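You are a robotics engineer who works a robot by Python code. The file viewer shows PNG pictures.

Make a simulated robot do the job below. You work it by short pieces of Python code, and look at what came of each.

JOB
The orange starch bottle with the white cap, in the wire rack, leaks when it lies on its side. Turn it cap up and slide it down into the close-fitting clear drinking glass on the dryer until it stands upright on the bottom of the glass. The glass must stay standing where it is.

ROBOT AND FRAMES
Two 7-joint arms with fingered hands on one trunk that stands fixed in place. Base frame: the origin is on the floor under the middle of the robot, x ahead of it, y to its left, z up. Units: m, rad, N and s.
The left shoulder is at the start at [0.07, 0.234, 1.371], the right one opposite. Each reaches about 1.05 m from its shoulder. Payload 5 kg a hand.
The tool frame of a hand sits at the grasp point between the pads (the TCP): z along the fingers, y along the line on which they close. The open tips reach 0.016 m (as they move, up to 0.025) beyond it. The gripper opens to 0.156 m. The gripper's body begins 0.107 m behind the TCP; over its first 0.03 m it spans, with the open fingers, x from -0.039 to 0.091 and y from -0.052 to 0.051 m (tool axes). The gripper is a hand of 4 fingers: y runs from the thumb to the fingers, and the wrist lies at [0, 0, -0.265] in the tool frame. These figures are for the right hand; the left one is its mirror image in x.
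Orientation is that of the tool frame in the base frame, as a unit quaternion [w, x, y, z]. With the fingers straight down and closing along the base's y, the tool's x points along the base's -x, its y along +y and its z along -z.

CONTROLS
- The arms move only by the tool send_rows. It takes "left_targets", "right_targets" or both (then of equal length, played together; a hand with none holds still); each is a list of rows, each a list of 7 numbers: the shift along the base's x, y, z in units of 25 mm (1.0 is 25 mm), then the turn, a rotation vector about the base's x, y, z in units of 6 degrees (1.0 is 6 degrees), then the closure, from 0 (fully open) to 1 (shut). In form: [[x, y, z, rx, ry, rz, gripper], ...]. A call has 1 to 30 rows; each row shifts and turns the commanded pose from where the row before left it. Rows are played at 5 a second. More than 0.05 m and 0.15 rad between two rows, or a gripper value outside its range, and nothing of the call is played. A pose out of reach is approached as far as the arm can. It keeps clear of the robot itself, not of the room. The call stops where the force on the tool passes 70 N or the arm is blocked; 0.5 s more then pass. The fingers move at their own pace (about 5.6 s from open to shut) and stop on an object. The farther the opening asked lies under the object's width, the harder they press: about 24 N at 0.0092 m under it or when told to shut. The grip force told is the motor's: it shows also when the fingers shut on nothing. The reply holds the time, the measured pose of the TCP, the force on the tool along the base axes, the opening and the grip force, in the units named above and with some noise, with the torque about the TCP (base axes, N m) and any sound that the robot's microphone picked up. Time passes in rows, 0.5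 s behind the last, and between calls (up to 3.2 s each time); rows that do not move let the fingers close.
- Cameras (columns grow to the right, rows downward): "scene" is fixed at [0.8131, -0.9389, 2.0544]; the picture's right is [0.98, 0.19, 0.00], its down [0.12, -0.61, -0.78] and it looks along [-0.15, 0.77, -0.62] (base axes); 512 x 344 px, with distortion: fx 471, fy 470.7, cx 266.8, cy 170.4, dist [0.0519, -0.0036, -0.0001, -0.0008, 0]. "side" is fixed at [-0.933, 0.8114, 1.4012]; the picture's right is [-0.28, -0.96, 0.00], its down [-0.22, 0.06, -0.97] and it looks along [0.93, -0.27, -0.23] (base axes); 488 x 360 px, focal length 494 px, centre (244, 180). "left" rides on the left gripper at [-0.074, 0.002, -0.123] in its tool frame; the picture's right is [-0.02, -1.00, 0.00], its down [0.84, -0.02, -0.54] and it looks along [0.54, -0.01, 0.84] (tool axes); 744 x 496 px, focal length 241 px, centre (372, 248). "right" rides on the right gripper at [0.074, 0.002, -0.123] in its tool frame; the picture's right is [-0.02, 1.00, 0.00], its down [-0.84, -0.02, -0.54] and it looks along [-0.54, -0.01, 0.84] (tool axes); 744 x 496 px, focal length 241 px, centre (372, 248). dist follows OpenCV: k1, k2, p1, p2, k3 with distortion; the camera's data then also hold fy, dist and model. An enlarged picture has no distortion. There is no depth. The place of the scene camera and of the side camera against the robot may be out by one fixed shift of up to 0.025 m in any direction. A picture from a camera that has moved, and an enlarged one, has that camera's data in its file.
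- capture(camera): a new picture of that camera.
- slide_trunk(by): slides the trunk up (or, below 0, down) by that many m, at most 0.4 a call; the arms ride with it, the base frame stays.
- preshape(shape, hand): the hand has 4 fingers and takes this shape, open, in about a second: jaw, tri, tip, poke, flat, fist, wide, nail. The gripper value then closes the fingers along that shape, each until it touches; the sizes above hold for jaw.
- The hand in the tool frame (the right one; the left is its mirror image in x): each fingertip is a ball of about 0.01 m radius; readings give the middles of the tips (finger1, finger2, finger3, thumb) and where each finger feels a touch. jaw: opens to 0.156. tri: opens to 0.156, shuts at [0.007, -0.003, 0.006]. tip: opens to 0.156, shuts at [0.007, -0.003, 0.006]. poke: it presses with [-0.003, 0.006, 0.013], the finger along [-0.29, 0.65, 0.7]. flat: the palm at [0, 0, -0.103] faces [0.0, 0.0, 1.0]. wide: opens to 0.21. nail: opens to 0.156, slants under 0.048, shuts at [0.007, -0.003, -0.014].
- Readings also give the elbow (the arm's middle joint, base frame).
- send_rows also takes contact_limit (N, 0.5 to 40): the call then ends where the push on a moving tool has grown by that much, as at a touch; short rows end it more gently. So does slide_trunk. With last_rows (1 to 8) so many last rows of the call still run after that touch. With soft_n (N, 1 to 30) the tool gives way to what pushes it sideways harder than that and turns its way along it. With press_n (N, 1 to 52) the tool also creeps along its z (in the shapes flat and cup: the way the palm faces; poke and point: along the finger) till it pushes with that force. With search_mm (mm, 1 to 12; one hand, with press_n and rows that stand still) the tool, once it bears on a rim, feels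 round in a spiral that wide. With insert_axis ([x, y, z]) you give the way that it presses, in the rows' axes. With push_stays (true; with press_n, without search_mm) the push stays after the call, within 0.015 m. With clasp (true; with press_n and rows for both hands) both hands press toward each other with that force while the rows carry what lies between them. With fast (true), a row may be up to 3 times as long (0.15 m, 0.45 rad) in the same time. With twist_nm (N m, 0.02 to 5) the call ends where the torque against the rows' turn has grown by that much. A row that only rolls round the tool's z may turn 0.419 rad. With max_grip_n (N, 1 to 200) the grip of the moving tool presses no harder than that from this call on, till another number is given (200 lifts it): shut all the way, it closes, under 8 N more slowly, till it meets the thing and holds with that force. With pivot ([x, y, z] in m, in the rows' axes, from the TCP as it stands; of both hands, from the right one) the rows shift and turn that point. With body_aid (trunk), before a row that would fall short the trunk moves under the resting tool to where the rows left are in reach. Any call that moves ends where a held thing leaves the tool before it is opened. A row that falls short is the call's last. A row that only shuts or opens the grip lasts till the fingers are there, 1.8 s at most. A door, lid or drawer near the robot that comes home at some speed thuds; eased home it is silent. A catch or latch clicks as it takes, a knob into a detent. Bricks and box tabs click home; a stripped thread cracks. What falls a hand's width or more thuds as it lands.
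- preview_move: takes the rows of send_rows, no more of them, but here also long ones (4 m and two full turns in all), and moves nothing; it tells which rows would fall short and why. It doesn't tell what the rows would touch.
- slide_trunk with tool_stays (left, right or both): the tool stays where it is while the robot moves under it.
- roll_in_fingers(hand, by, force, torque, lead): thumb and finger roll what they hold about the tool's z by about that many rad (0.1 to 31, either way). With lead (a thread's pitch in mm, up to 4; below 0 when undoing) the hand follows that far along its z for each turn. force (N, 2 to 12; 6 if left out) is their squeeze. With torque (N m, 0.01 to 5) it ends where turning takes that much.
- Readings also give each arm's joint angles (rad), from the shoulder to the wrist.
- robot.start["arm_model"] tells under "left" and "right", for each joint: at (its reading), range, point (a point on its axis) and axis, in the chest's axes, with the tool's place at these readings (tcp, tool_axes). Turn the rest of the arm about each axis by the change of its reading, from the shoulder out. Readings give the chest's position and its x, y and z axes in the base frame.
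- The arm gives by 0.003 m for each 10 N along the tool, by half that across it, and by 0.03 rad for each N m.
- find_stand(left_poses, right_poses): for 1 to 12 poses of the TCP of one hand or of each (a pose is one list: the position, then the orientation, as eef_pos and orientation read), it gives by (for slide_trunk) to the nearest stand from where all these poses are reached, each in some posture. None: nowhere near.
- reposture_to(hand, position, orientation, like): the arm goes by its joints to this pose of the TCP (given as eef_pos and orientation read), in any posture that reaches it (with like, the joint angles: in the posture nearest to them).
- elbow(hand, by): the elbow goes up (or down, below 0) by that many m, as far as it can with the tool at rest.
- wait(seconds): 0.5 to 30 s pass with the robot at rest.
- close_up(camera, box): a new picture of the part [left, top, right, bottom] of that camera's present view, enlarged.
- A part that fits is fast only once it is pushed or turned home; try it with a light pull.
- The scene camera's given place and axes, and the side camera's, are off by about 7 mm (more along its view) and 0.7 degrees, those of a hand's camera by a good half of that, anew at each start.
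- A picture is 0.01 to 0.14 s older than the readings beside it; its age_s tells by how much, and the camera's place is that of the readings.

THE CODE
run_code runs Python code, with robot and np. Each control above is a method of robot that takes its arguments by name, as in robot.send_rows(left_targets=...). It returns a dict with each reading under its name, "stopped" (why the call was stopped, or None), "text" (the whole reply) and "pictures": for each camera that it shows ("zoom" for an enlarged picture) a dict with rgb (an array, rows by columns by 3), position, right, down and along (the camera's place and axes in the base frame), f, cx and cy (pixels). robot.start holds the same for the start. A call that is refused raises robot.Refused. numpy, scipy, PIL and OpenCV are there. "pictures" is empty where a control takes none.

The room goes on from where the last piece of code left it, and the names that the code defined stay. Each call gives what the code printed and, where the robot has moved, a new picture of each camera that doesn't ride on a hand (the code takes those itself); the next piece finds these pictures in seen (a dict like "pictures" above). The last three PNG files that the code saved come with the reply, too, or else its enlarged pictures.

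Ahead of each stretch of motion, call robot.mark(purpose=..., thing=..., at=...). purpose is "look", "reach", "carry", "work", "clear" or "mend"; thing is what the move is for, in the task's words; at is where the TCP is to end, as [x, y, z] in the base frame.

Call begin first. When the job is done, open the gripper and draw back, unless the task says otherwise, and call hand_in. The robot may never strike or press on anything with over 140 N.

Request:
begin()

```text
The code runs in /workdir/runs/start0.
time: 0.0
left_eef_pos: [0.4109, 0.5305, 1.1769]
left_orientation: [0.0, -0.001, 1.0, -0.001]
left_force: [0.0, 0.0, -0.1]
left_moment: [-0.01, -0.02, 0.0]
left_gripper_width: 0.1561
left_grasp_force: 0.0
left_shape: jaw
left_fingertips: [[-0.022, 0.0878, 0.0062], [0.0219, 0.0881, 0.0059], [0.0221, -0.0882, 0.0064], [-0.0227, -0.0887, 0.0065]]
left_joint angles: [0.447, 2.251, -0.723, 1.934, -1.037, 1.232, -1.691]
left_elbow: [0.0014, 0.5225, 1.5683]
right_eef_pos: [0.5946, 0.0454, 1.195]
right_orientation: [-0.001, 0.001, 1.0, 0.0]
right_force: [-0.2, -0.5, -0.8]
right_moment: [-0.01, 0.02, -0.01]
right_gripper_width: 0.1559
right_grasp_force: 0.2
right_shape: jaw
right_fingertips: [[0.0226, 0.0869, 0.0055], [-0.0219, 0.0866, 0.0058], [-0.0216, -0.086, 0.0058], [0.0214, -0.0866, 0.006]]
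right_joint angles: [1.346, 0.321, -1.143, 1.74, 1.407, -1.951, -0.23]
right_elbow: [0.4062, -0.3134, 1.308]
trunk travel left (down, up): [-0.757, 0.183]
chest position: [0.0005, -0.0002, 1.3718]
chest axes: [[1.0, 0.0004, -0.0001], [-0.0004, 1.0, -0.0002], [0.0001, 0.0002, 1.0]]
at 0 s; pictures: scene, side
```

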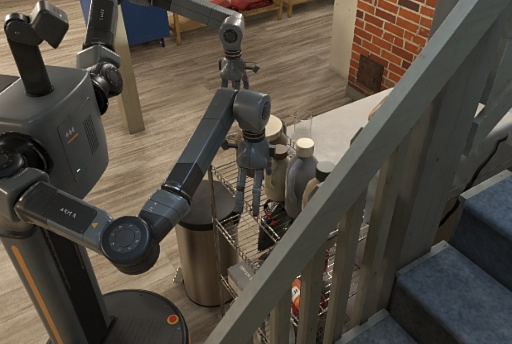

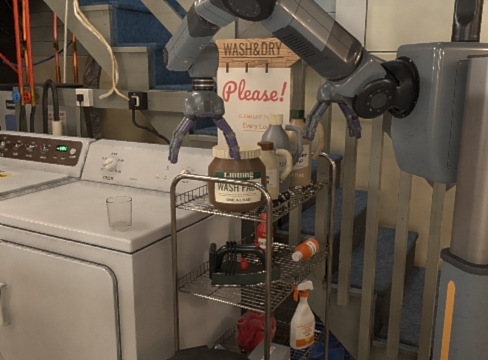

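```python
from PIL import Image
import json
def save(p,name,scale=1):
    im=Image.fromarray(p['rgb'])
    if scale!=1: im=im.resize((int(im.width*scale),int(im.height*scale)),Image.LANCZOS)
    im.save(name)
print(robot.start.keys())
print(robot.start['arm_model'])
for c in ['scene','side']:
    p=robot.start['pictures'][c]; print({k:v for k,v in p.items() if k!='rgb'})
z1=robot.close_up(camera='side',box=[240,200,350,310])['pictures']['zoom']; save(z1,'z1.png')
L0=robot.capture(camera='left')['pictures']['left']; save(L0,'L0.png')
R0=robot.capture(camera='right')['pictures']['right']; save(R0,'R0.png')
for p in (z1,L0,R0): print({k:v for k,v in p.items() if k!='rgb'}, p['rgb'].shape)
```

```text
dict_keys(['stopped', 'text', 'time', 'left_eef_pos', 'left_orientation', 'left_force', 'left_moment', 'left_gripper_width', 'left_grasp_force', 'left_shape', 'left_fingertips', 'left_joint angles', 'left_elbow', 'right_eef_pos', 'right_orientation', 'right_force', 'right_moment', 'right_gripper_width', 'right_grasp_force', 'right_shape', 'right_fingertips', 'right_joint angles', 'right_elbow', 'trunk travel left (down, up)', 'chest position', 'chest axes', 'pictures', 'arm_model'])
{'left': {'at': [0.44698, 2.2506, -0.72326, 1.934, -1.03638, 1.23168, -1.69053], 'range': [[-1.15192, 2.96706], [-0.40143, 2.56563], [-2.56563, 2.56563], [0.03491, 2.51327], [-2.86234, 2.86234], [-2.00713, 2.00713], [-3.00197, 3.00197]], 'point': [[0.0698, 0.1567, 0.0001], [0.0698, 0.2333, 0.0001], [0.0412, 0.3153, 0.0599], [0.0038, 0.5202, 0.1948], [0.1326, 0.5642, 0.1656], [0.4098, 0.5292, 0.0702], [0.4098, 0.5292, 0.0152]], 'axis': [[0.0, -1.0, -0.0002], [0.9017, -0.0001, 0.4323], [0.2718, -0.7775, -0.5671], [-0.3448, 0.4714, -0.8117], [-0.9364, -0.1128, 0.3323], [-0.1196, 0.9928, 0.0], [-0.0004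, 0.0, 1.0]], 'slides': [False, False, False, False, False, False, False], 'tcp': [0.4099, 0.5292, -0.1945], 'tool_axes': [[-1.0, -0.0002, -0.0004], [-0.0002, 1.0, 0.0], [0.0004, 0.0, -1.0]]}, 'right': {'at': [1.346, 0.32132, -1.14249, 1.73974, 1.40726, -1.95145, -0.23056], 'range': [[-1.15192, 2.96706], [-0.40143, 2.56563], [-2.56563, 2.56563], [0.03491, 2.51327], [-2.86234, 2.86234], [-2.00713, 2.00713], [-3.00197, 3.00197]], 'point': [[0.0698, -0.1573, 0.0001], [0.0698, -0.2339, 0.0], [0.1673, -0.2672, -0.0223], [0.4071, -0.3165, -0.0631], [0.4677, -0.1997, -0.0178], [0.5946, 0.0446, 0.0891], [0.5946, 0.0446, 0.0341]], 'axis': [[0.0, -1.0, -0.0002], [-0.2228, 0.0002, -0.9749], [0.925, -0.3157, -0.2115], [0.0749, -0.3943, 0.9159], [0.2117, 0.9039, 0.3718], [0.9736, -0.2281, 0.0001], [0.0001, 0.0002, -1.0]], 'slides': [False, False, False, False, False, False, False], 'tcp': [0.5946, 0.0446, -0.1755], 'tool_axes': [[-1.0, -0.0004, -0.0001], [-0.0004, 1.0, 0.0002], [0.0001, 0.0002, -1.0]]}}
{'position': array([ 0.8131, -0.9389,  2.0544]), 'right': array([0.9822, 0.1879, 0.    ]), 'down': array([ 0.1169, -0.6108, -0.7831]), 'along': array([-0.1472,  0.7692, -0.6219]), 'f': 471.0, 'cx': 266.8, 'cy': 170.4, 'fy': 470.7, 'dist': array([ 0.0519, -0.0036, -0.0001, -0.0008,  0.    ]), 'model': 'radial', 'age_s': 0.049}
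{'position': array([-0.933 ,  0.8114,  1.4012]), 'right': array([-0.2813, -0.9596,  0.    ]), 'down': array([-0.2185,  0.064 , -0.9737]), 'along': array([ 0.9344, -0.2739, -0.2277]), 'f': 494.5, 'cx': 244.0, 'cy': 180.0, 'age_s': 0.047}
{'position': array([-0.933 ,  0.8114,  1.4012]), 'right': array([-0.2813, -0.9596,  0.    ]), 'down': array([-0.2185,  0.064 , -0.9737]), 'along': array([ 0.9344, -0.2739, -0.2277]), 'f': 1618.5, 'cx': 77.1, 'cy': -65.5, 'age_s': 0.047} (360, 488, 3)
{'position': array([0.4843, 0.5313, 1.2997]), 'right': array([ 2.460e-02, -9.997e-01, -2.000e-04]), 'down': array([-0.8385, -0.0208,  0.5444]), 'along': array([-0.5443, -0.0132, -0.8388]), 'f': 241.3, 'cx': 372.0, 'cy': 248.0, 'age_s': 0.03} (496, 744, 3)
{'position': array([0.5226, 0.0454, 1.3205]), 'right': array([0.0231, 0.9997, 0.0011]), 'down': array([ 0.8386, -0.02  ,  0.5444]), 'along': array([ 0.5443, -0.0117, -0.8388]), 'f': 241.3, 'cx': 372.0, 'cy': 248.0, 'age_s': 0.044} (496, 744, 3)
at 0 s; pictures: z1.png, L0.png, R0.png
```

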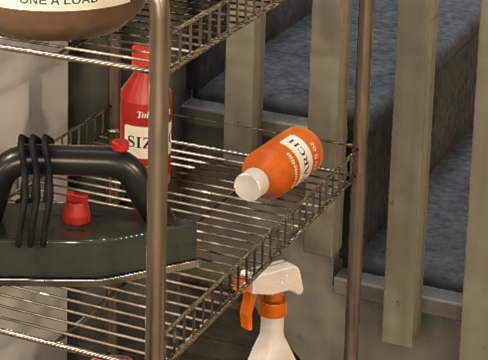

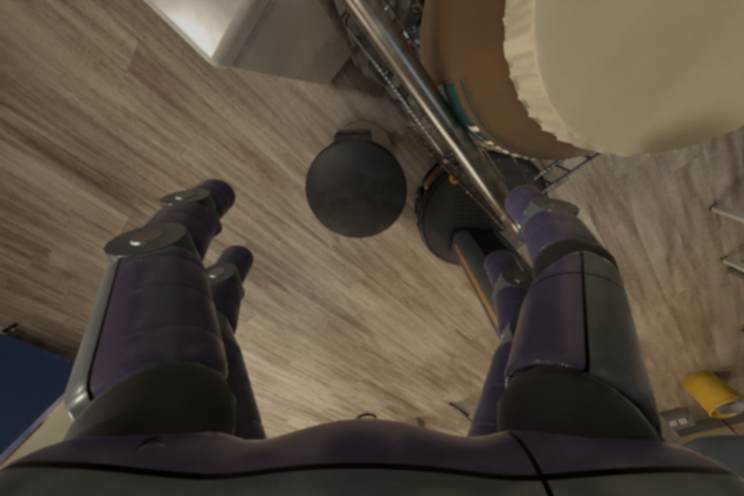

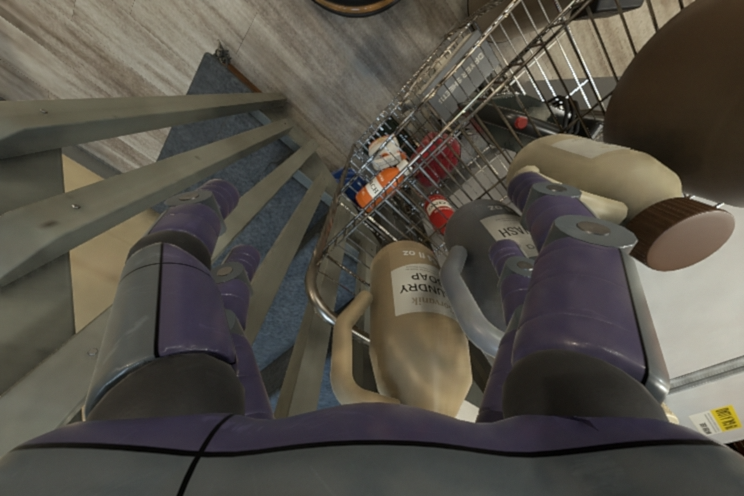

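```python
import cv2
from scipy.spatial.transform import Rotation as Rot
np.set_printoptions(precision=4,suppress=True,linewidth=160)
def zoom(cam,box,name=None,scale=1):
    p=robot.close_up(camera=cam,box=box)['pictures']['zoom']
    if name: save(p,name,scale)
    return p
def ray(p,u,v):
    if p.get('dist') is not None:
        K=np.array([[p['f'],0,p['cx']],[0,p.get('fy',p['f']),p['cy']],[0,0,1.]])
        x,y=cv2.undistortPoints(np.array([[[u,v]]],float),K,np.array(p['dist'],float))[0,0]
    else:
        x=(u-p['cx'])/p['f']; y=(v-p['cy'])/p.get('fy',p['f'])
    d=p['along']+x*p['right']+y*p['down']
    return np.array(p['position']),d/np.linalg.norm(d)
def proj(p,X):
    X=np.atleast_2d(X)-p['position']
    c=np.stack([X@p['right'],X@p['down'],X@p['along']],1)
    if p.get('dist') is not None:
        K=np.array([[p['f'],0,p['cx']],[0,p.get('fy',p['f']),p['cy']],[0,0,1.]])
        return cv2.projectPoints(c,np.zeros(3),np.zeros(3),K,np.array(p['dist'],float))[0][:,0]
    return np.stack([p['cx']+p['f']*c[:,0]/c[:,2],p['cy']+p.get('fy',p['f'])*c[:,1]/c[:,2]],1)
def tri(*rays):
    A=np.zeros((3,3));b=np.zeros(3)
    for o,d in rays:
        M=np.eye(3)-np.outer(d,d);A+=M;b+=M@o
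    X=np.linalg.solve(A,b)
    return X,[round(float(np.linalg.norm(np.cross(X-o,d))),4) for o,d in rays]
def atz(r,z):
    o,d=r; return o+d*(z-o[2])/d[2]
zs=zoom('scene',[190,90,370,211],'a.png',2)
zs2=zoom('scene',[190,200,400,341],'b.png',2)
zr=zoom('right',[310,130,460,230],'c.png')
```

```text
at 0 s; pictures: a.png, b.png, c.png
```

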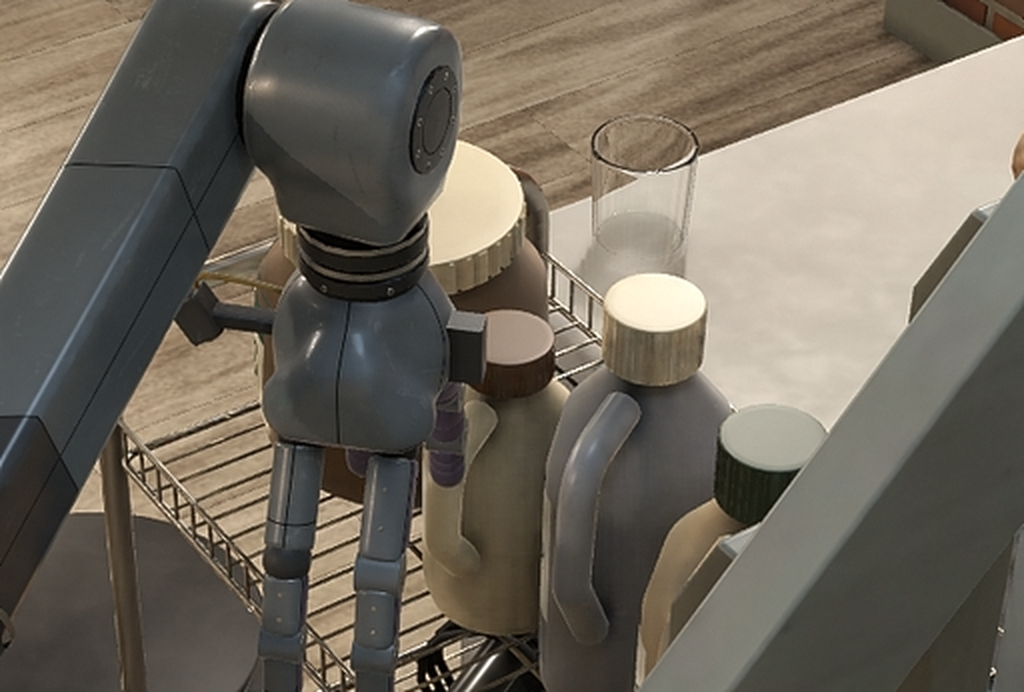

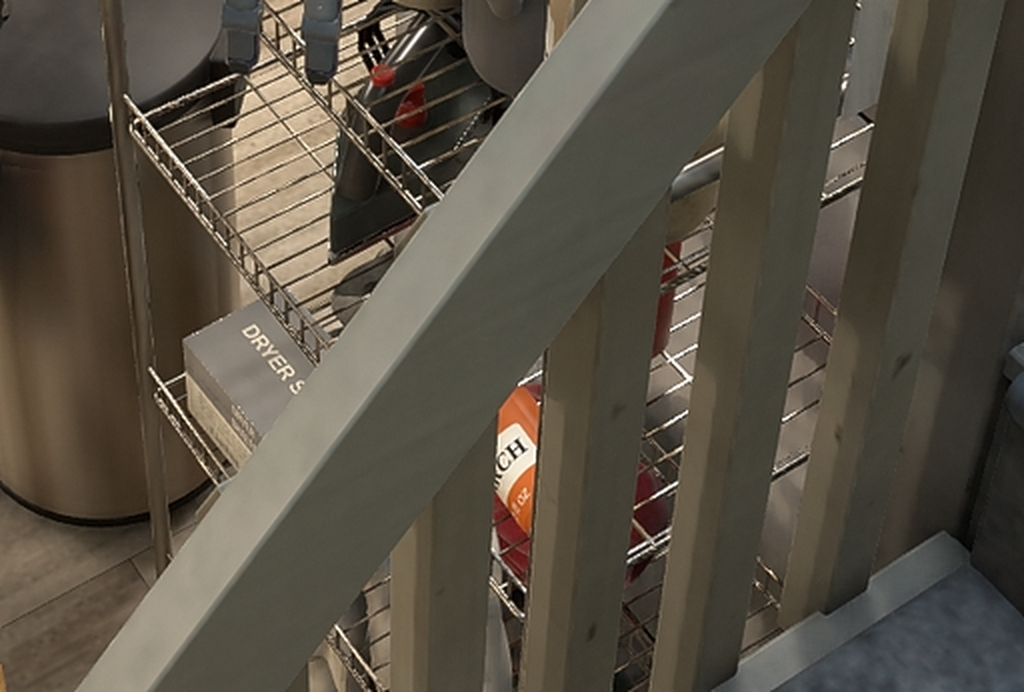

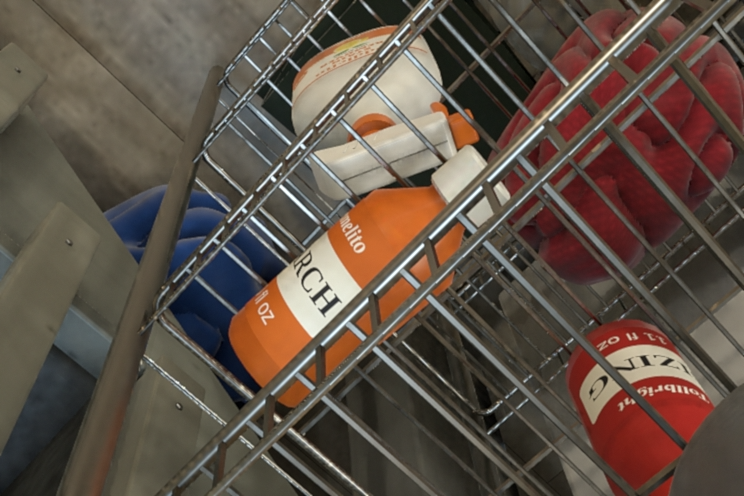

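```python
gs=zoom('side',[78,183,160,243],'a.png',2)
gc=zoom('scene',[260,100,346,158],'b.png',2)
rk=zoom('side',[130,130,400,330],'c.png',2)
```

```text
at 0 s; pictures: a.png, b.png, c.png
```

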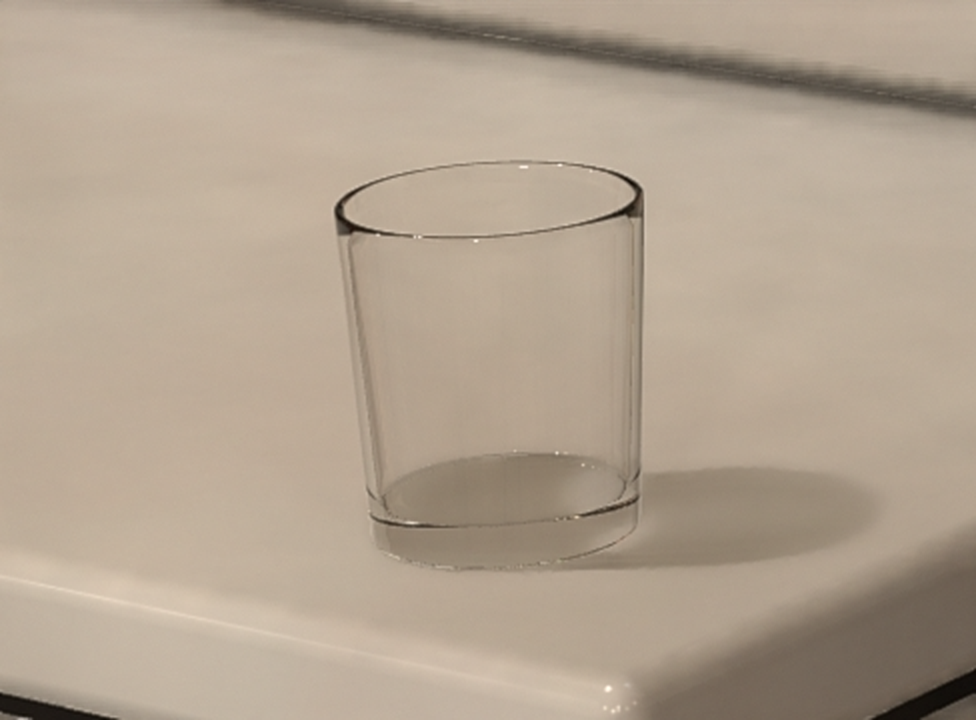

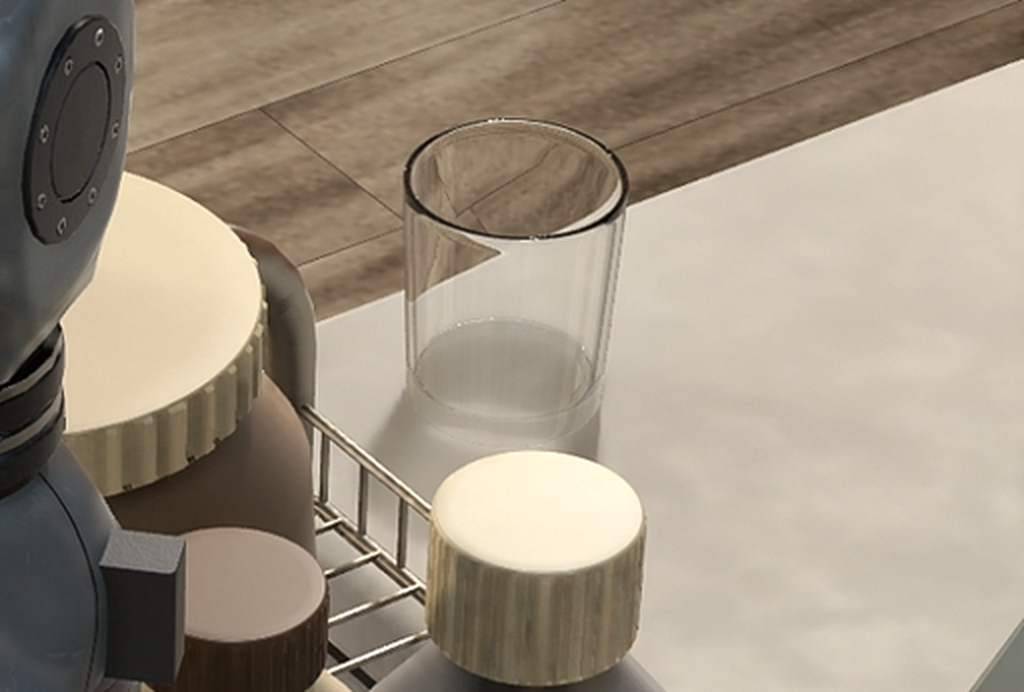

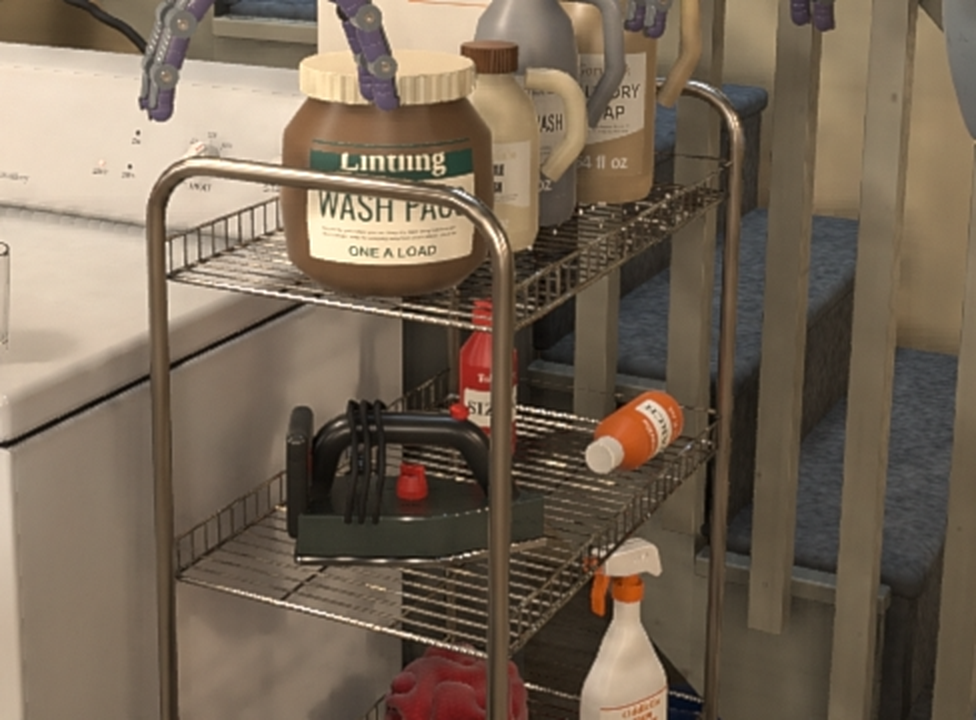

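```python
print('glass rim',tri(ray(gs,489/2,199/2),ray(gc,516/2,178/2)))
print('glass bottom',tri(ray(gs,505/2,533/2),ray(gc,504/2,395/2)))
for p,a,b in ((gs,(335,215),(644,190)),(gc,(403,178),(630,180))):
    X=tri(ray(gs,489/2,199/2),ray(gc,516/2,178/2))[0]
    print(np.linalg.norm(atz(ray(p,a[0]/2,a[1]/2),X[2])-atz(ray(p,b[0]/2,b[1]/2),X[2])))
print('cap',tri(ray(z1,246,187),ray(zr,487,177)))
print('base',tri(ray(z1,300,150),ray(zr,265,358)))
print('label C',tri(ray(z1,299,162),ray(zr,313,283),ray(zs2,506/2,455/2)))
# rack near-left post junctions
print('top shelf rail near post',tri(ray(rk,513/2,287/2),ray(zs,122/2,422/2)))
print('top shelf floor near post',tri(ray(rk,513/2,330/2),ray(zs,128/2,465/2)))
print('mid shelf rail near post',tri(ray(rk,510/2,620/2),ray(zs2,127/2,98/2)))
print('mid shelf floor near post',tri(ray(rk,510/2,660/2),ray(zs2,132/2,128/2)))
print('mid rail far post',tri(ray(z1,355,150),ray(zr,143,332)))
print('mid floor far post',tri(ray(z1,354,177),ray(zr,158,312)))
print('iron tip',tri(ray(rk,543/2,500/2),ray(zs2,330/2,230/2)))
a=zoom('side',[280,225,340,270],'a.png',2)
b=zoom('right',[270,0,630,240],'b.png',1.5)
c=zoom('right',[0,0,420,280],'c.png',1.5)
zside,zrb,zrc=a,b,c
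```

```text
glass rim (array([0.6415, 0.7697, 0.9877]), [0.0076, 0.0076])
glass bottom (array([0.6411, 0.771 , 0.8938]), [0.0077, 0.0077])
0.07929561789613893
0.08125209532877019
cap (array([0.6827, 0.1348, 0.6965]), [0.0012, 0.0012])
base (array([0.7808, 0.0204, 0.693 ]), [0.0044, 0.0044])
label C (array([0.7192, 0.0547, 0.7168]), [0.011, 0.0137, 0.0128])
top shelf rail near post (array([0.3561, 0.3554, 0.9991]), [0.0071, 0.0071])
top shelf floor near post (array([0.3569, 0.3554, 0.9633]), [0.0079, 0.0079])
mid shelf rail near post (array([0.3508, 0.3582, 0.7131]), [0.0089, 0.0089])
mid shelf floor near post (array([0.3517, 0.3584, 0.6769]), [0.0101, 0.0101])
mid rail far post (array([ 0.7643, -0.0458,  0.6924]), [0.0047, 0.0047])
mid floor far post (array([ 0.7646, -0.0434,  0.6576]), [0.0023, 0.0023])
iron tip (array([0.5493, 0.2489, 0.72  ]), [0.0018, 0.0018])
at 0 s; pictures: a.png, b.png, c.png
```

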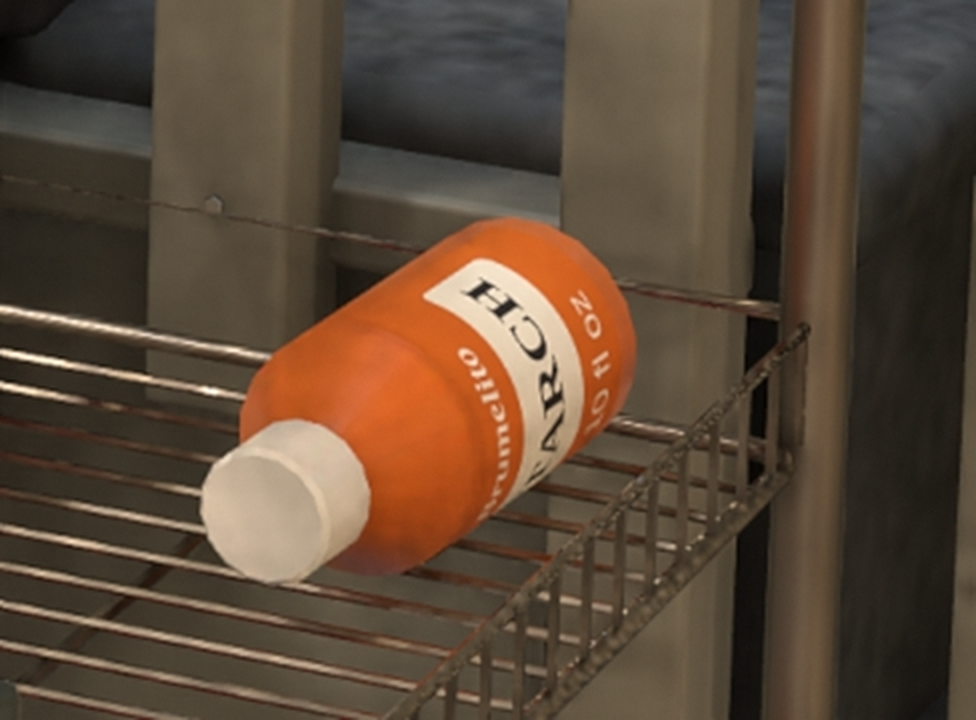

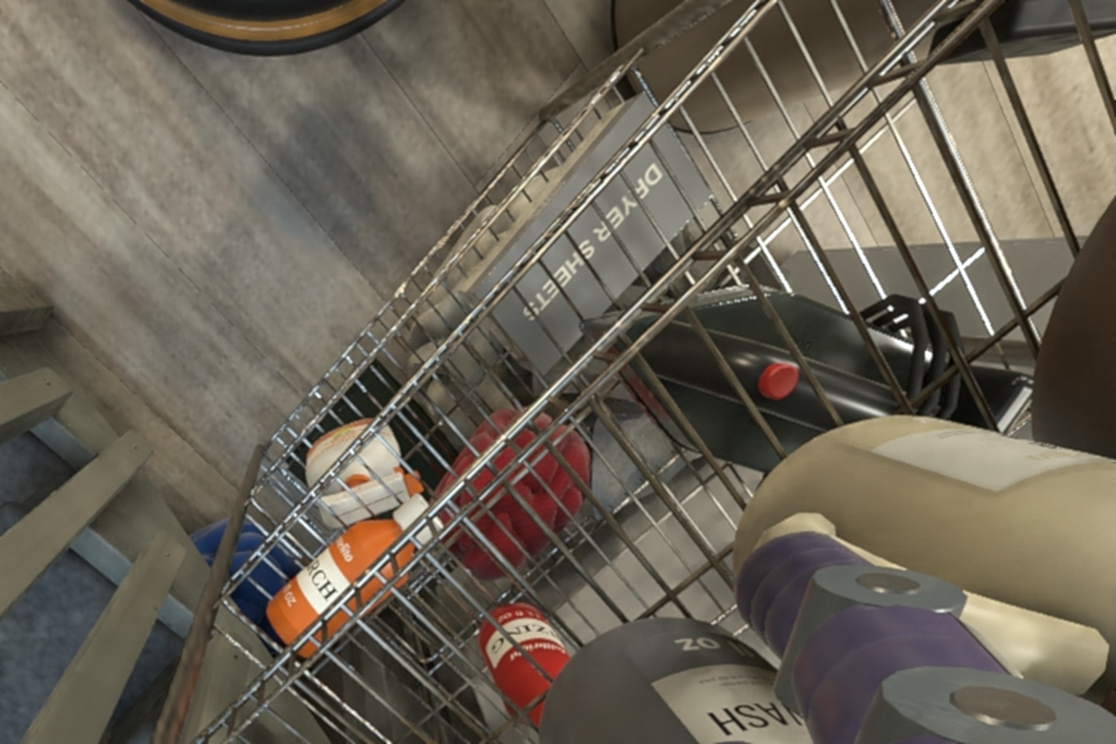

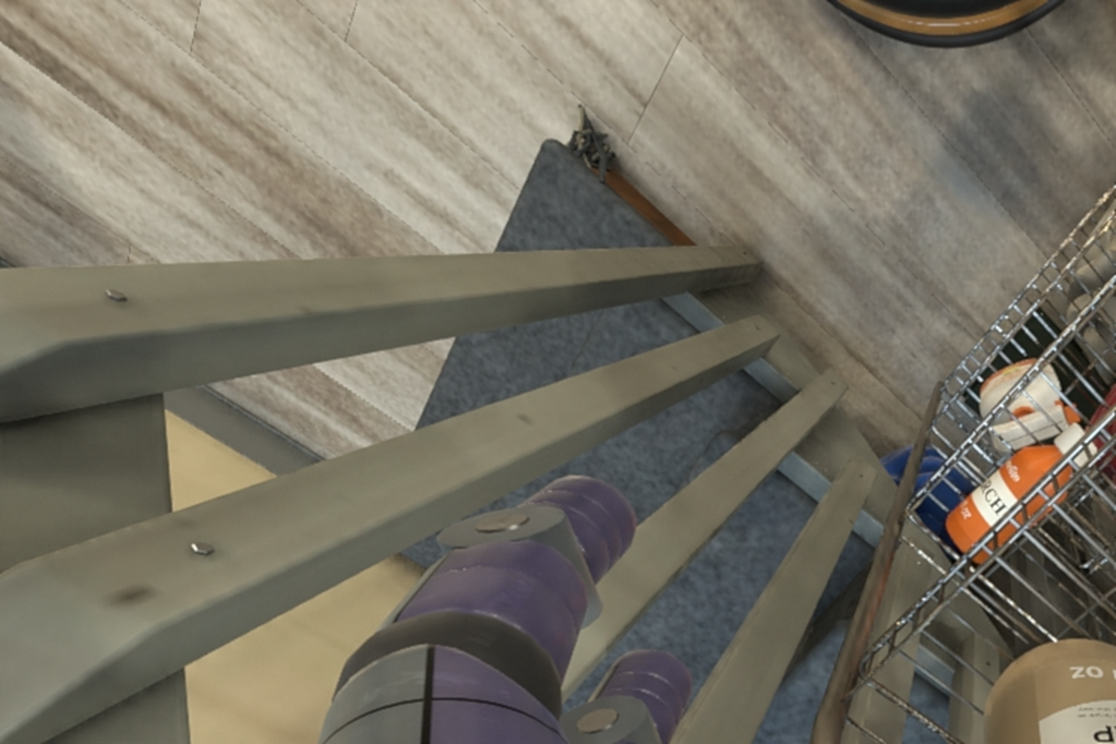

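```python
S=robot.start
def Rq(q): return Rot.from_quat([q[1],q[2],q[3],q[0]]).as_matrix()
def qR(R):
    q=Rot.from_matrix(R).as_quat(); return [float(q[3]),float(q[0]),float(q[1]),float(q[2])]
def tips(s,h): return np.array(s[h+'_eef_pos'])+np.array(s[h+'_fingertips'])@Rq(s[h+'_orientation']).T
def over(p,name,pts=(),rad=None,lines=(),scale=2):
    im=cv2.resize(p['rgb'],None,fx=scale,fy=scale,interpolation=cv2.INTER_CUBIC).copy()
    for X in pts:
        u=proj(p,X)[0]*scale
        r=3 if rad is None else rad*p['f']/((X-p['position'])@p['along'])*scale
        cv2.circle(im,(int(u[0]*16),int(u[1]*16)),int(r*16),(0,255,0),1,cv2.LINE_AA,4)
    for Ln in lines:
        Ln=np.array(Ln); ok=((Ln-p['position'])@p['along'])>0.01
        if ok.sum()<2: continue
        u=proj(p,Ln[ok])*scale
        cv2.polylines(im,[(np.clip(u,-1e4,1e4)*16).astype(np.int32)],False,(0,255,255),1,cv2.LINE_AA,4)
    if name: Image.fromarray(im).save(name)
    return im
f1=zoom('side',[155,95,255,169]); over(f1,'a.png',tips(S,'left'),0.01)
f2=zoom('side',[285,75,385,149]); over(f2,'b.png',tips(S,'right'),0.01)
f3=zoom('scene',[185,135,315,222]); over(f3,'c.png',list(tips(S,'right'))+list(tips(S,'left')),0.01)
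print(proj(f1,tips(S,'left'))*2,proj(f2,tips(S,'right'))*2,proj(f3,tips(S,'right'))*2,proj(f3,tips(S,'left'))*2,sep='\n')
```

```text
[[174.6128 526.9169]
 [196.9445 551.1418]
 [806.3221 522.0581]
 [767.059  498.3252]]
[[271.9501 534.0026]
 [220.5961 519.3134]
 [665.3412 502.5203]
 [726.3832 517.2128]]
[[549.5909 267.7382]
 [665.6956 283.0158]
 [570.39   594.2385]
 [446.3305 579.1652]]
[[ 476.7556 -343.4595]
 [ 388.9315 -352.5169]
 [ 295.1537 -164.6446]
 [ 391.5774 -154.0788]]
at 0 s; pictures: a.png, b.png, c.png
```

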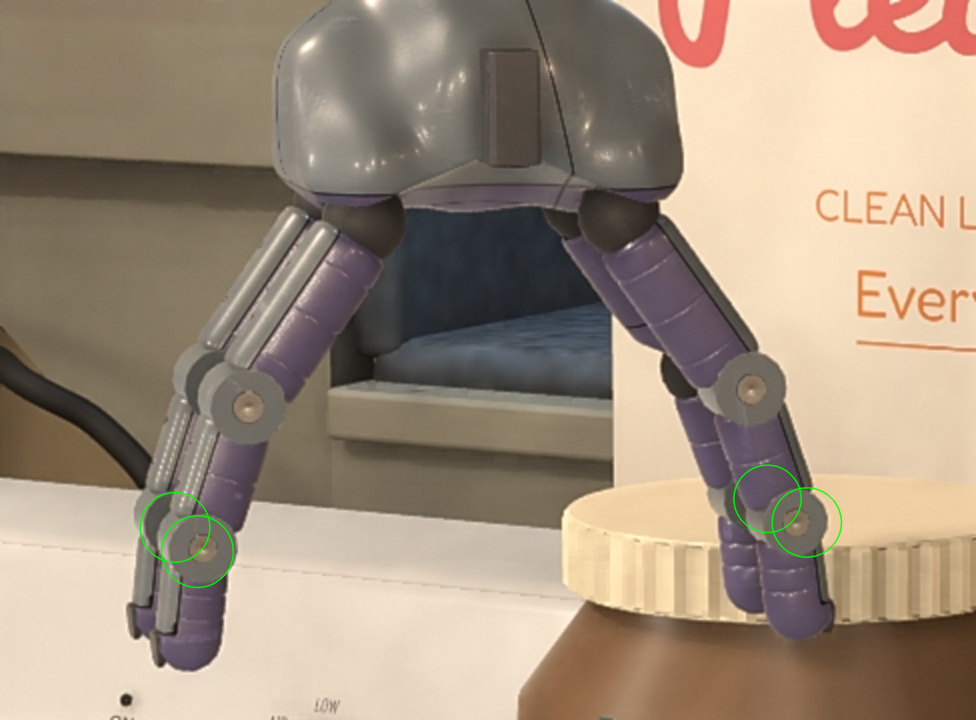

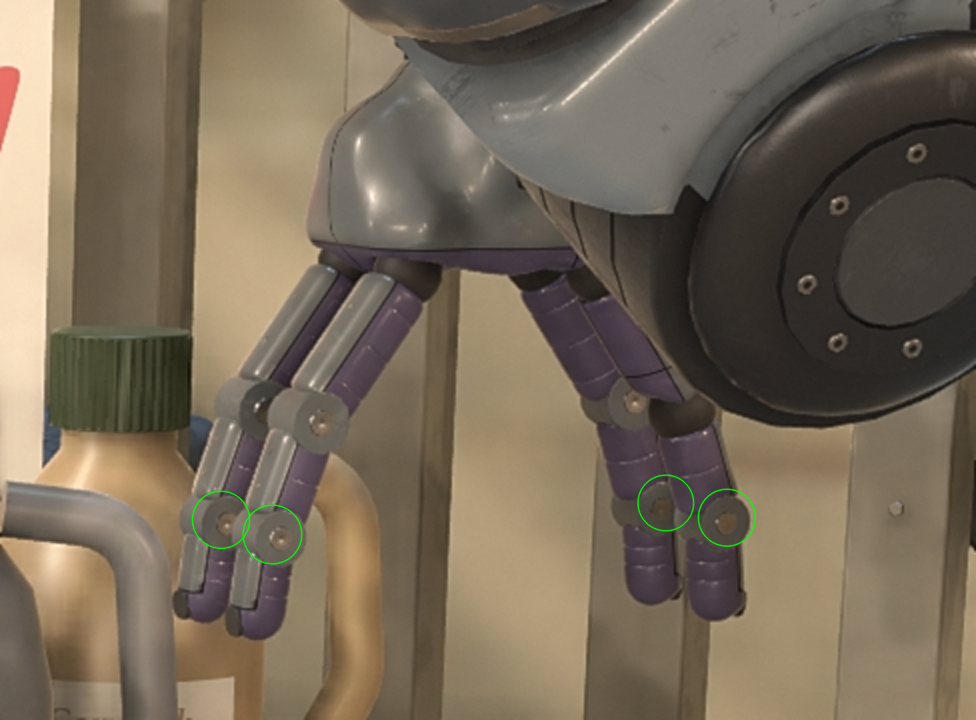

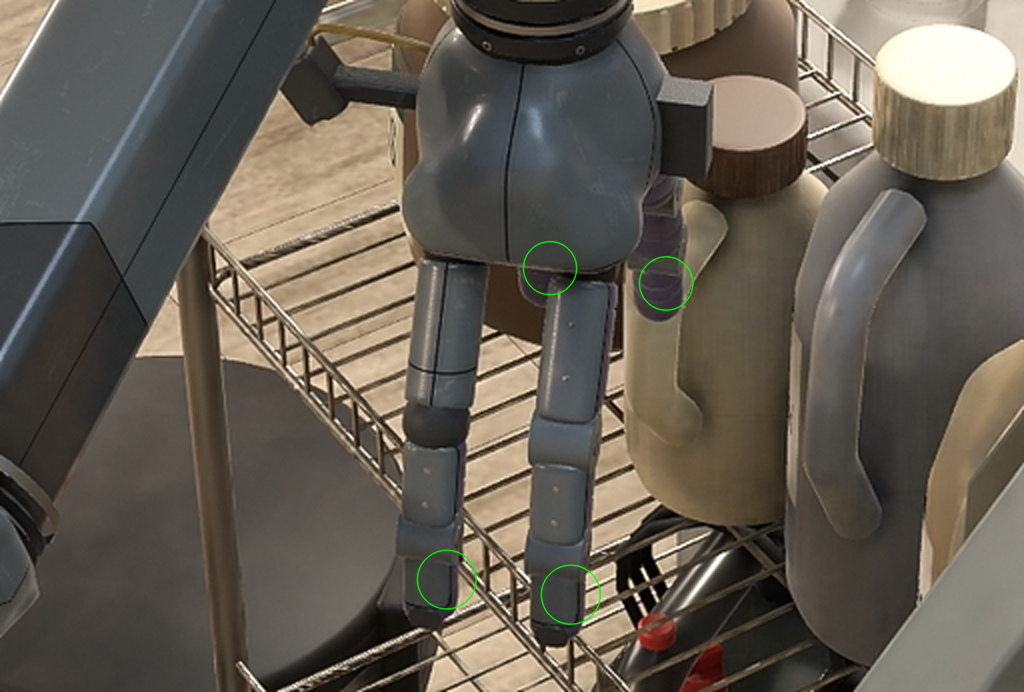

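```python
f4=zoom('scene',[190,50,290,117]); over(f4,'a.png',tips(S,'left'),0.01)
over(L0,'b.png',tips(S,'left'),0.01)
over(R0,'c.png',tips(S,'right'),0.01)
print(proj(f4,tips(S,'left'))*2,proj(L0,tips(S,'left'))*2,proj(R0,tips(S,'right'))*2,sep='\n')
```

```text
[[568.7244 421.3563]
 [454.4595 409.5721]
 [332.4483 654.0064]
 [457.902  667.7531]]
[[ 429.1739  392.9442]
 [ 472.0826  520.5431]
 [1003.4574  530.5324]
 [1054.8042  404.1566]]
[[1056.4343  384.1767]
 [1010.5208  512.9895]
 [ 493.7884  521.4866]
 [ 446.5106  400.1334]]
at 0 s; pictures: a.png, b.png, c.png
```

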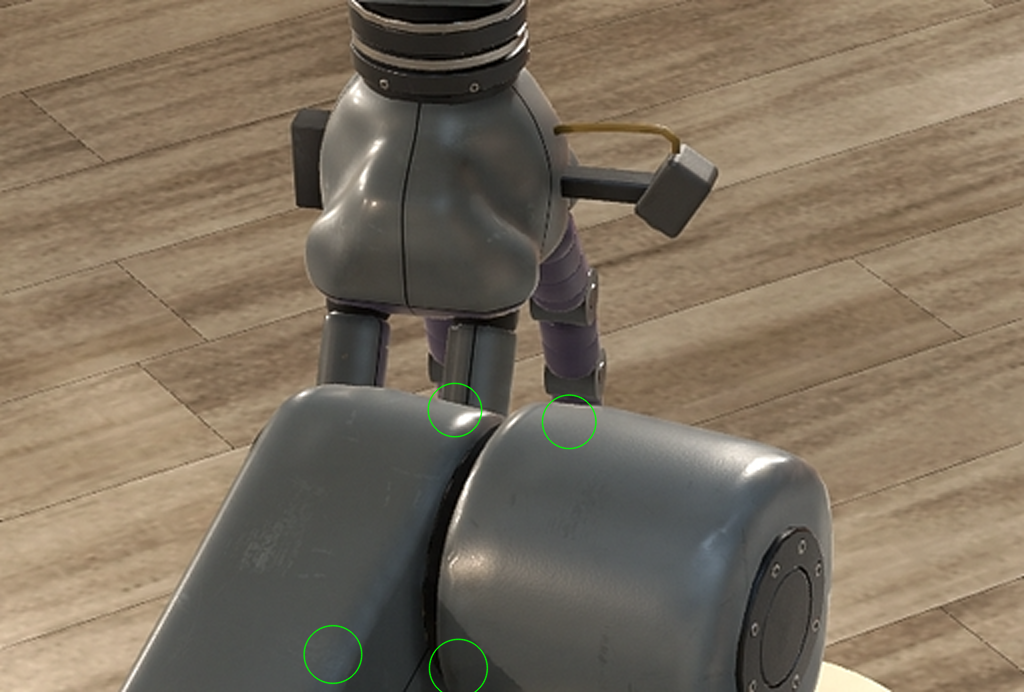

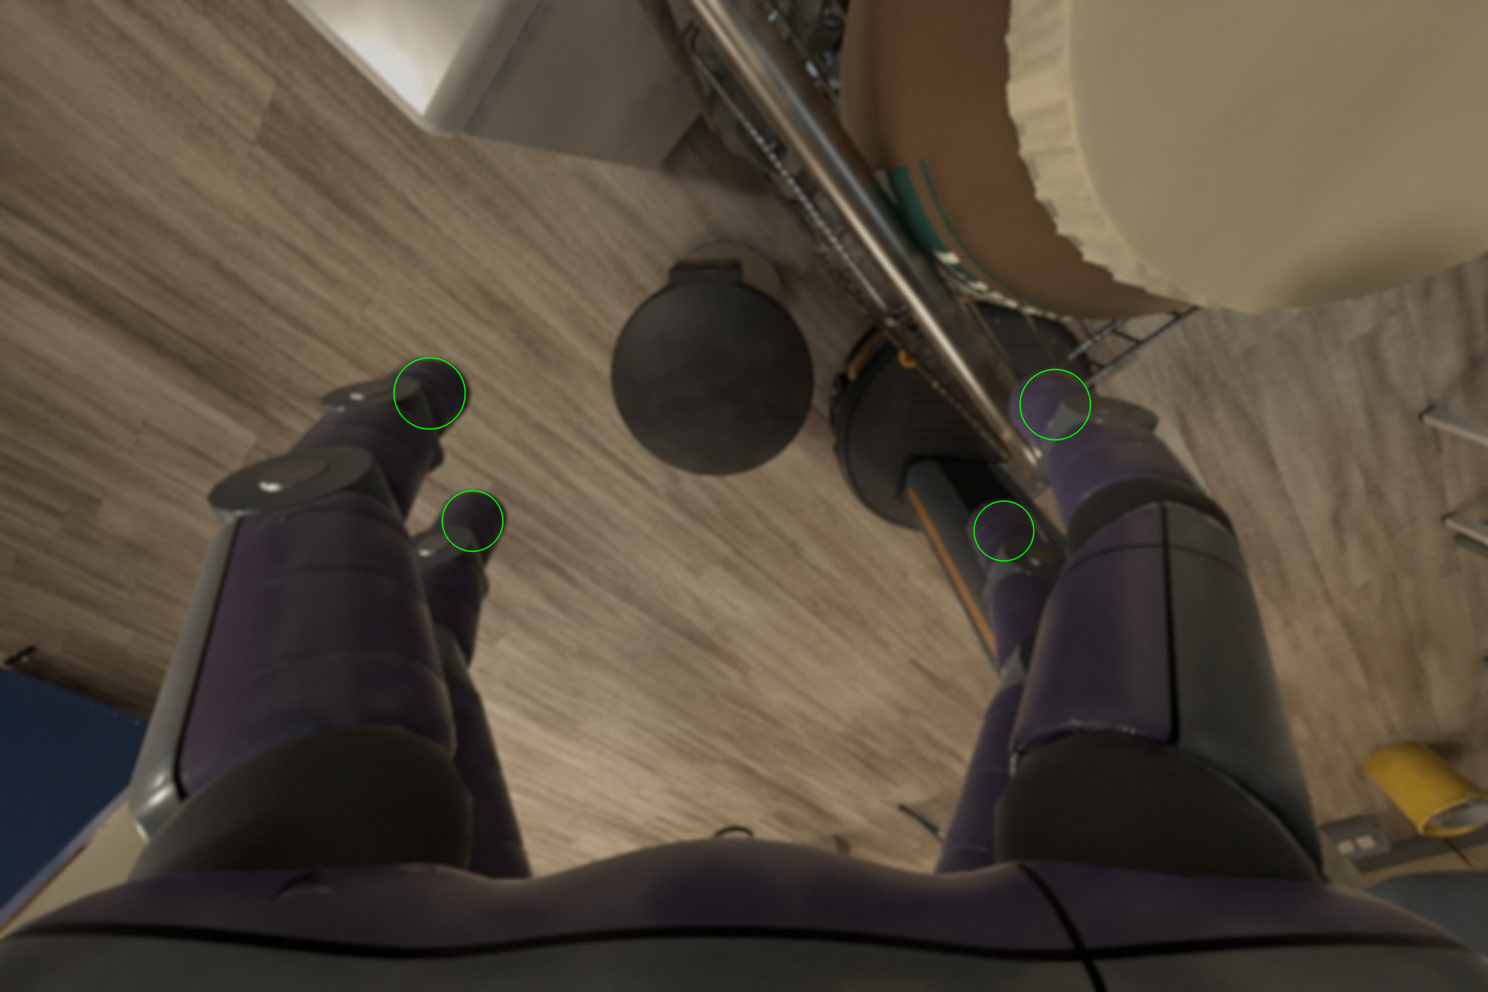

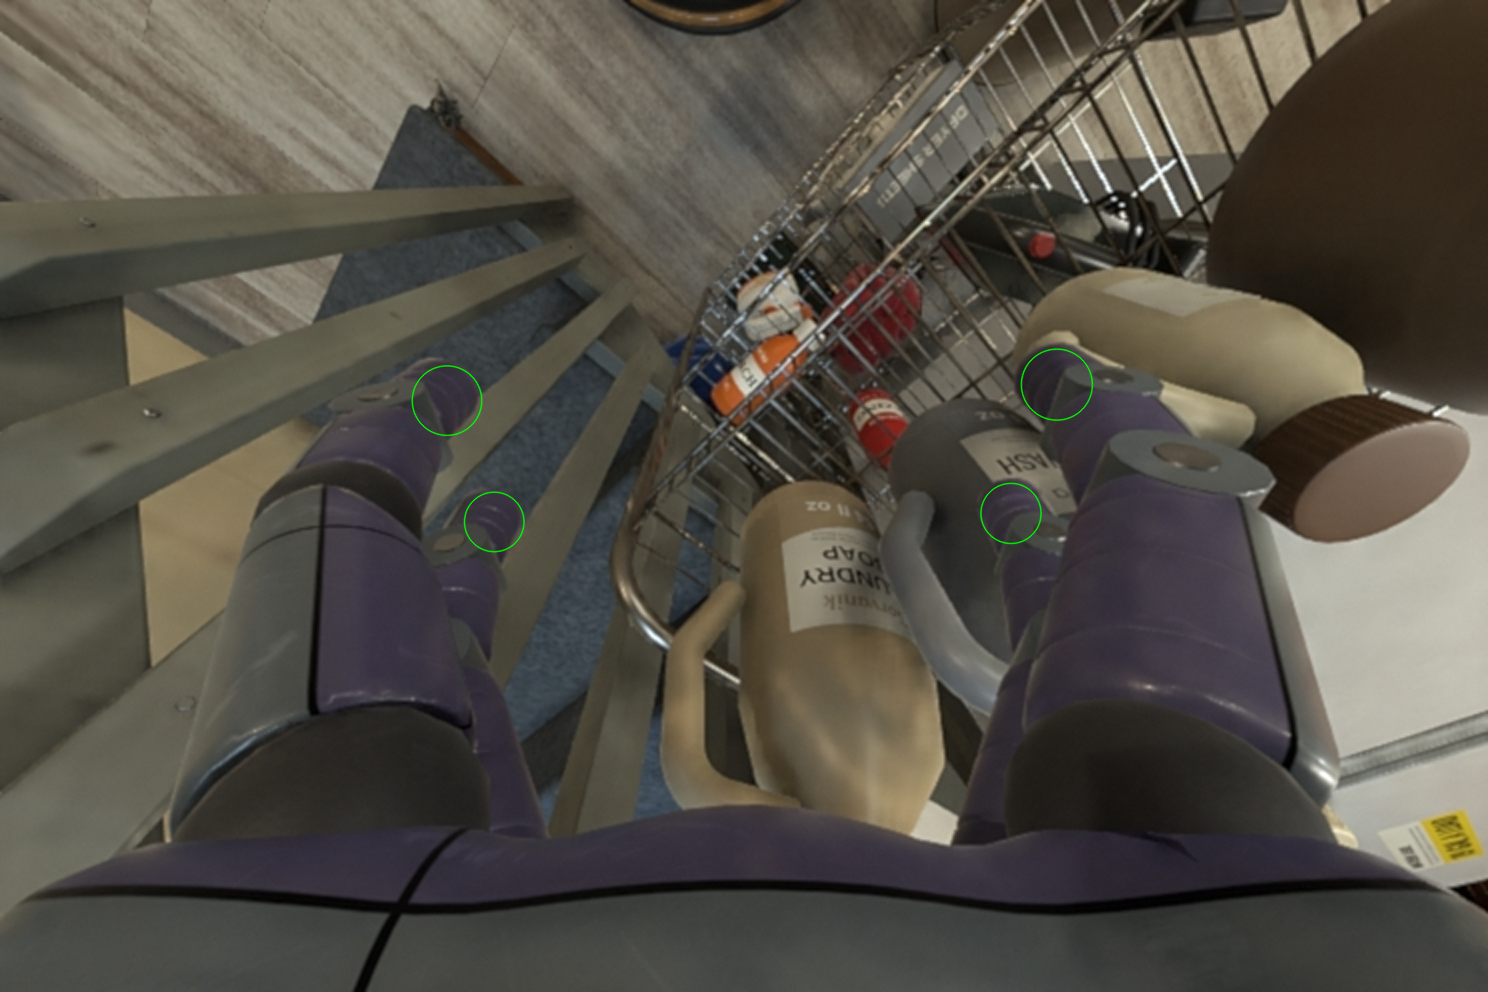

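```python
from scipy.optimize import least_squares
CAL={c:np.zeros(6) for c in ('scene','side','left','right')}
def cor(p,cam,cal=None):
    c=(cal or CAL)[cam]
    M=np.stack([p['right'],p['down'],p['along']],1)
    M2=M@Rot.from_rotvec(c[3:]).as_matrix()
    q=dict(p); q['right'],q['down'],q['along']=M2.T
    q['position']=p['position']+(c[:3] if cam in('scene','side') else M@c[:3])
    return q
def h(u,v,s=2): return (u/s,v/s)
TL,TR=tips(S,'left'),tips(S,'right')
known=[]
for p,cam,T,uv,sg in [(f1,'side',TL,[(166,612),(189,637),(796,606),(753,582)],0.001),(f2,'side',TR,[(259,612),(206,596),(651,579),(714,594)],0.001),
  (f3,'scene',TR,[(543,281),(659,296),(556,612),(431,597)],0.0012),(L0,'left',TL,[(431,394),(475,521),(999,529),(1047,404)],0.0008),(R0,'right',TR,[(1051,378),(1007,508),(490,518),(441,394)],0.0008)]:
    for X,u in zip(T,uv): known.append((p,cam,X,h(*u),sg))
ties={'rim':[(gs,'side',h(489,199)),(gc,'scene',h(516,178))],
'gbot':[(gs,'side',h(505,489)),(gc,'scene',h(504,368))],
'button':[(rk,'side',h(459,407)),(zs2,'scene',h(382,73)),(zrb,'right',h(779,379,1.5))],
'browncap':[(rk,'side',h(490,44)),(gc,'scene',h(235,585)),(R0,'right',h(1380,480))],
'H':[(zside,'side',h(491,297)),(zs2,'scene',h(517,447)),(zr,'right',(328,301))],
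'Z':[(zside,'side',h(582,302)),(zs2,'scene',h(524,493)),(zr,'right',(267,317))]}
def perp(r,X): return np.cross(X-r[0],r[1])
def bundle():
    names=list(ties); cams=['scene','side','left','right']
    X0=np.concatenate([tri(*[ray(cor(p,c),*u) for p,c,u in ties[n]])[0] for n in names])
    def res(x):
        cal={c:x[6*i:6*i+6] for i,c in enumerate(cams)}; sh=x[24:27]; P=x[27:].reshape(-1,3)
        r=[sh/0.015]
        for c in cams[:2]: r+=[(cal[c][:3]-sh)/0.006,cal[c][3:]/0.008]
        for c in cams[2:]: r+=[cal[c][:3]/0.003,cal[c][3:]/0.005]
        for p,c,X,u,sg in known: r.append(perp(ray(cor(p,c,cal),*u),X)/sg)
        for n,X in zip(names,P):
            for p,c,u in ties[n]: r.append(perp(ray(cor(p,c,cal),*u),X)/0.001)
        return np.concatenate(r)
    s=least_squares(res,np.concatenate([np.concatenate([CAL[c] for c in cams]),np.zeros(3),X0]),x_scale=0.01)
    for i,c in enumerate(cams): CAL[c]=s.x[6*i:6*i+6]; print(c,CAL[c])
    print('cost',s.cost,'shift',s.x[24:27])
    for n in names: print(n,tri(*[ray(cor(p,c),*u) for p,c,u in ties[n]]))
bundle()
def T3(*obs): return tri(*[ray(cor(p,c),*u) for p,c,u in obs])
print('top rail near',T3((rk,'side',h(513,287)),(zs,'scene',h(122,422))))
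print('top floor near',T3((rk,'side',h(513,330)),(zs,'scene',h(128,465))))
print('mid rail near',T3((rk,'side',h(510,620)),(zs2,'scene',h(127,98))))
print('mid floor near',T3((rk,'side',h(510,660)),(zs2,'scene',h(132,128))))
print('mid rail far',T3((zside,'side',h(806,328)),(zr,'right',(143,332))))
print('mid floor far',T3((zside,'side',h(790,462)),(zr,'right',(158,315))))
print('iron tip',T3((rk,'side',h(543,500)),(zs2,'scene',h(330,235)),(zrb,'right',h(583,325,1.5))))
print('bolt',T3((f2,'side',h(895,508)),(zrc,'right',h(116,295,1.5))),T3((f2,'side',h(895,508)),(zrc,'right',h(202,548,1.5))))
ir=zoom('side',[195,205,305,300],'a.png',2)
ir2=zoom('scene',[225,185,325,270],'b.png',2)
arm=zoom('scene',[0,0,300,290],'c.png',2)
```

```text
scene [ 0.0121  0.0085  0.0103 -0.0045 -0.008  -0.0076]
side [ 0.0046  0.0025  0.0156  0.0061  0.0049 -0.0014]
left [ 0.0005  0.0002 -0.002   0.0001  0.0001  0.0018]
right [ 0.0009  0.0015  0.0001 -0.0016  0.0018  0.0067]
cost 11.01204884993512 shift [0.0078 0.0051 0.012 ]
rim (array([0.6404, 0.7596, 1.0068]), [0.0001, 0.0001])
gbot (array([0.64  , 0.7598, 0.926 ]), [0.0001, 0.0001])
button (array([0.5792, 0.3167, 0.8364]), [0.0008, 0.0001, 0.0007])
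browncap (array([0.6227, 0.2761, 1.1727]), [0.0008, 0.0012, 0.0013])
H (array([0.7266, 0.0538, 0.7565]), [0.0008, 0.0004, 0.0003])
Z (array([0.7368, 0.0239, 0.7483]), [0.0002, 0.0002, 0.0002])
top rail near (array([0.3634, 0.3448, 1.0178]), [0.0012, 0.0012])
top floor near (array([0.3642, 0.3447, 0.9821]), [0.0021, 0.0021])
mid rail near (array([0.3583, 0.3472, 0.7324]), [0.0038, 0.0038])
mid floor near (array([0.3591, 0.3474, 0.6963]), [0.0051, 0.0051])
mid rail far (array([ 0.7494, -0.042 ,  0.7304]), [0.0006, 0.0006])
mid floor far (array([ 0.7531, -0.0395,  0.6943]), [0.0021, 0.0021])
iron tip (array([0.5562, 0.2334, 0.7401]), [0.0065, 0.0008, 0.0058])
bolt (array([ 0.5256, -0.0789,  1.2203]), [0.0047, 0.0047]) (array([ 0.5656, -0.1027,  1.2143]), [0.0057, 0.0057])
at 0 s; pictures: a.png, b.png, c.png
```

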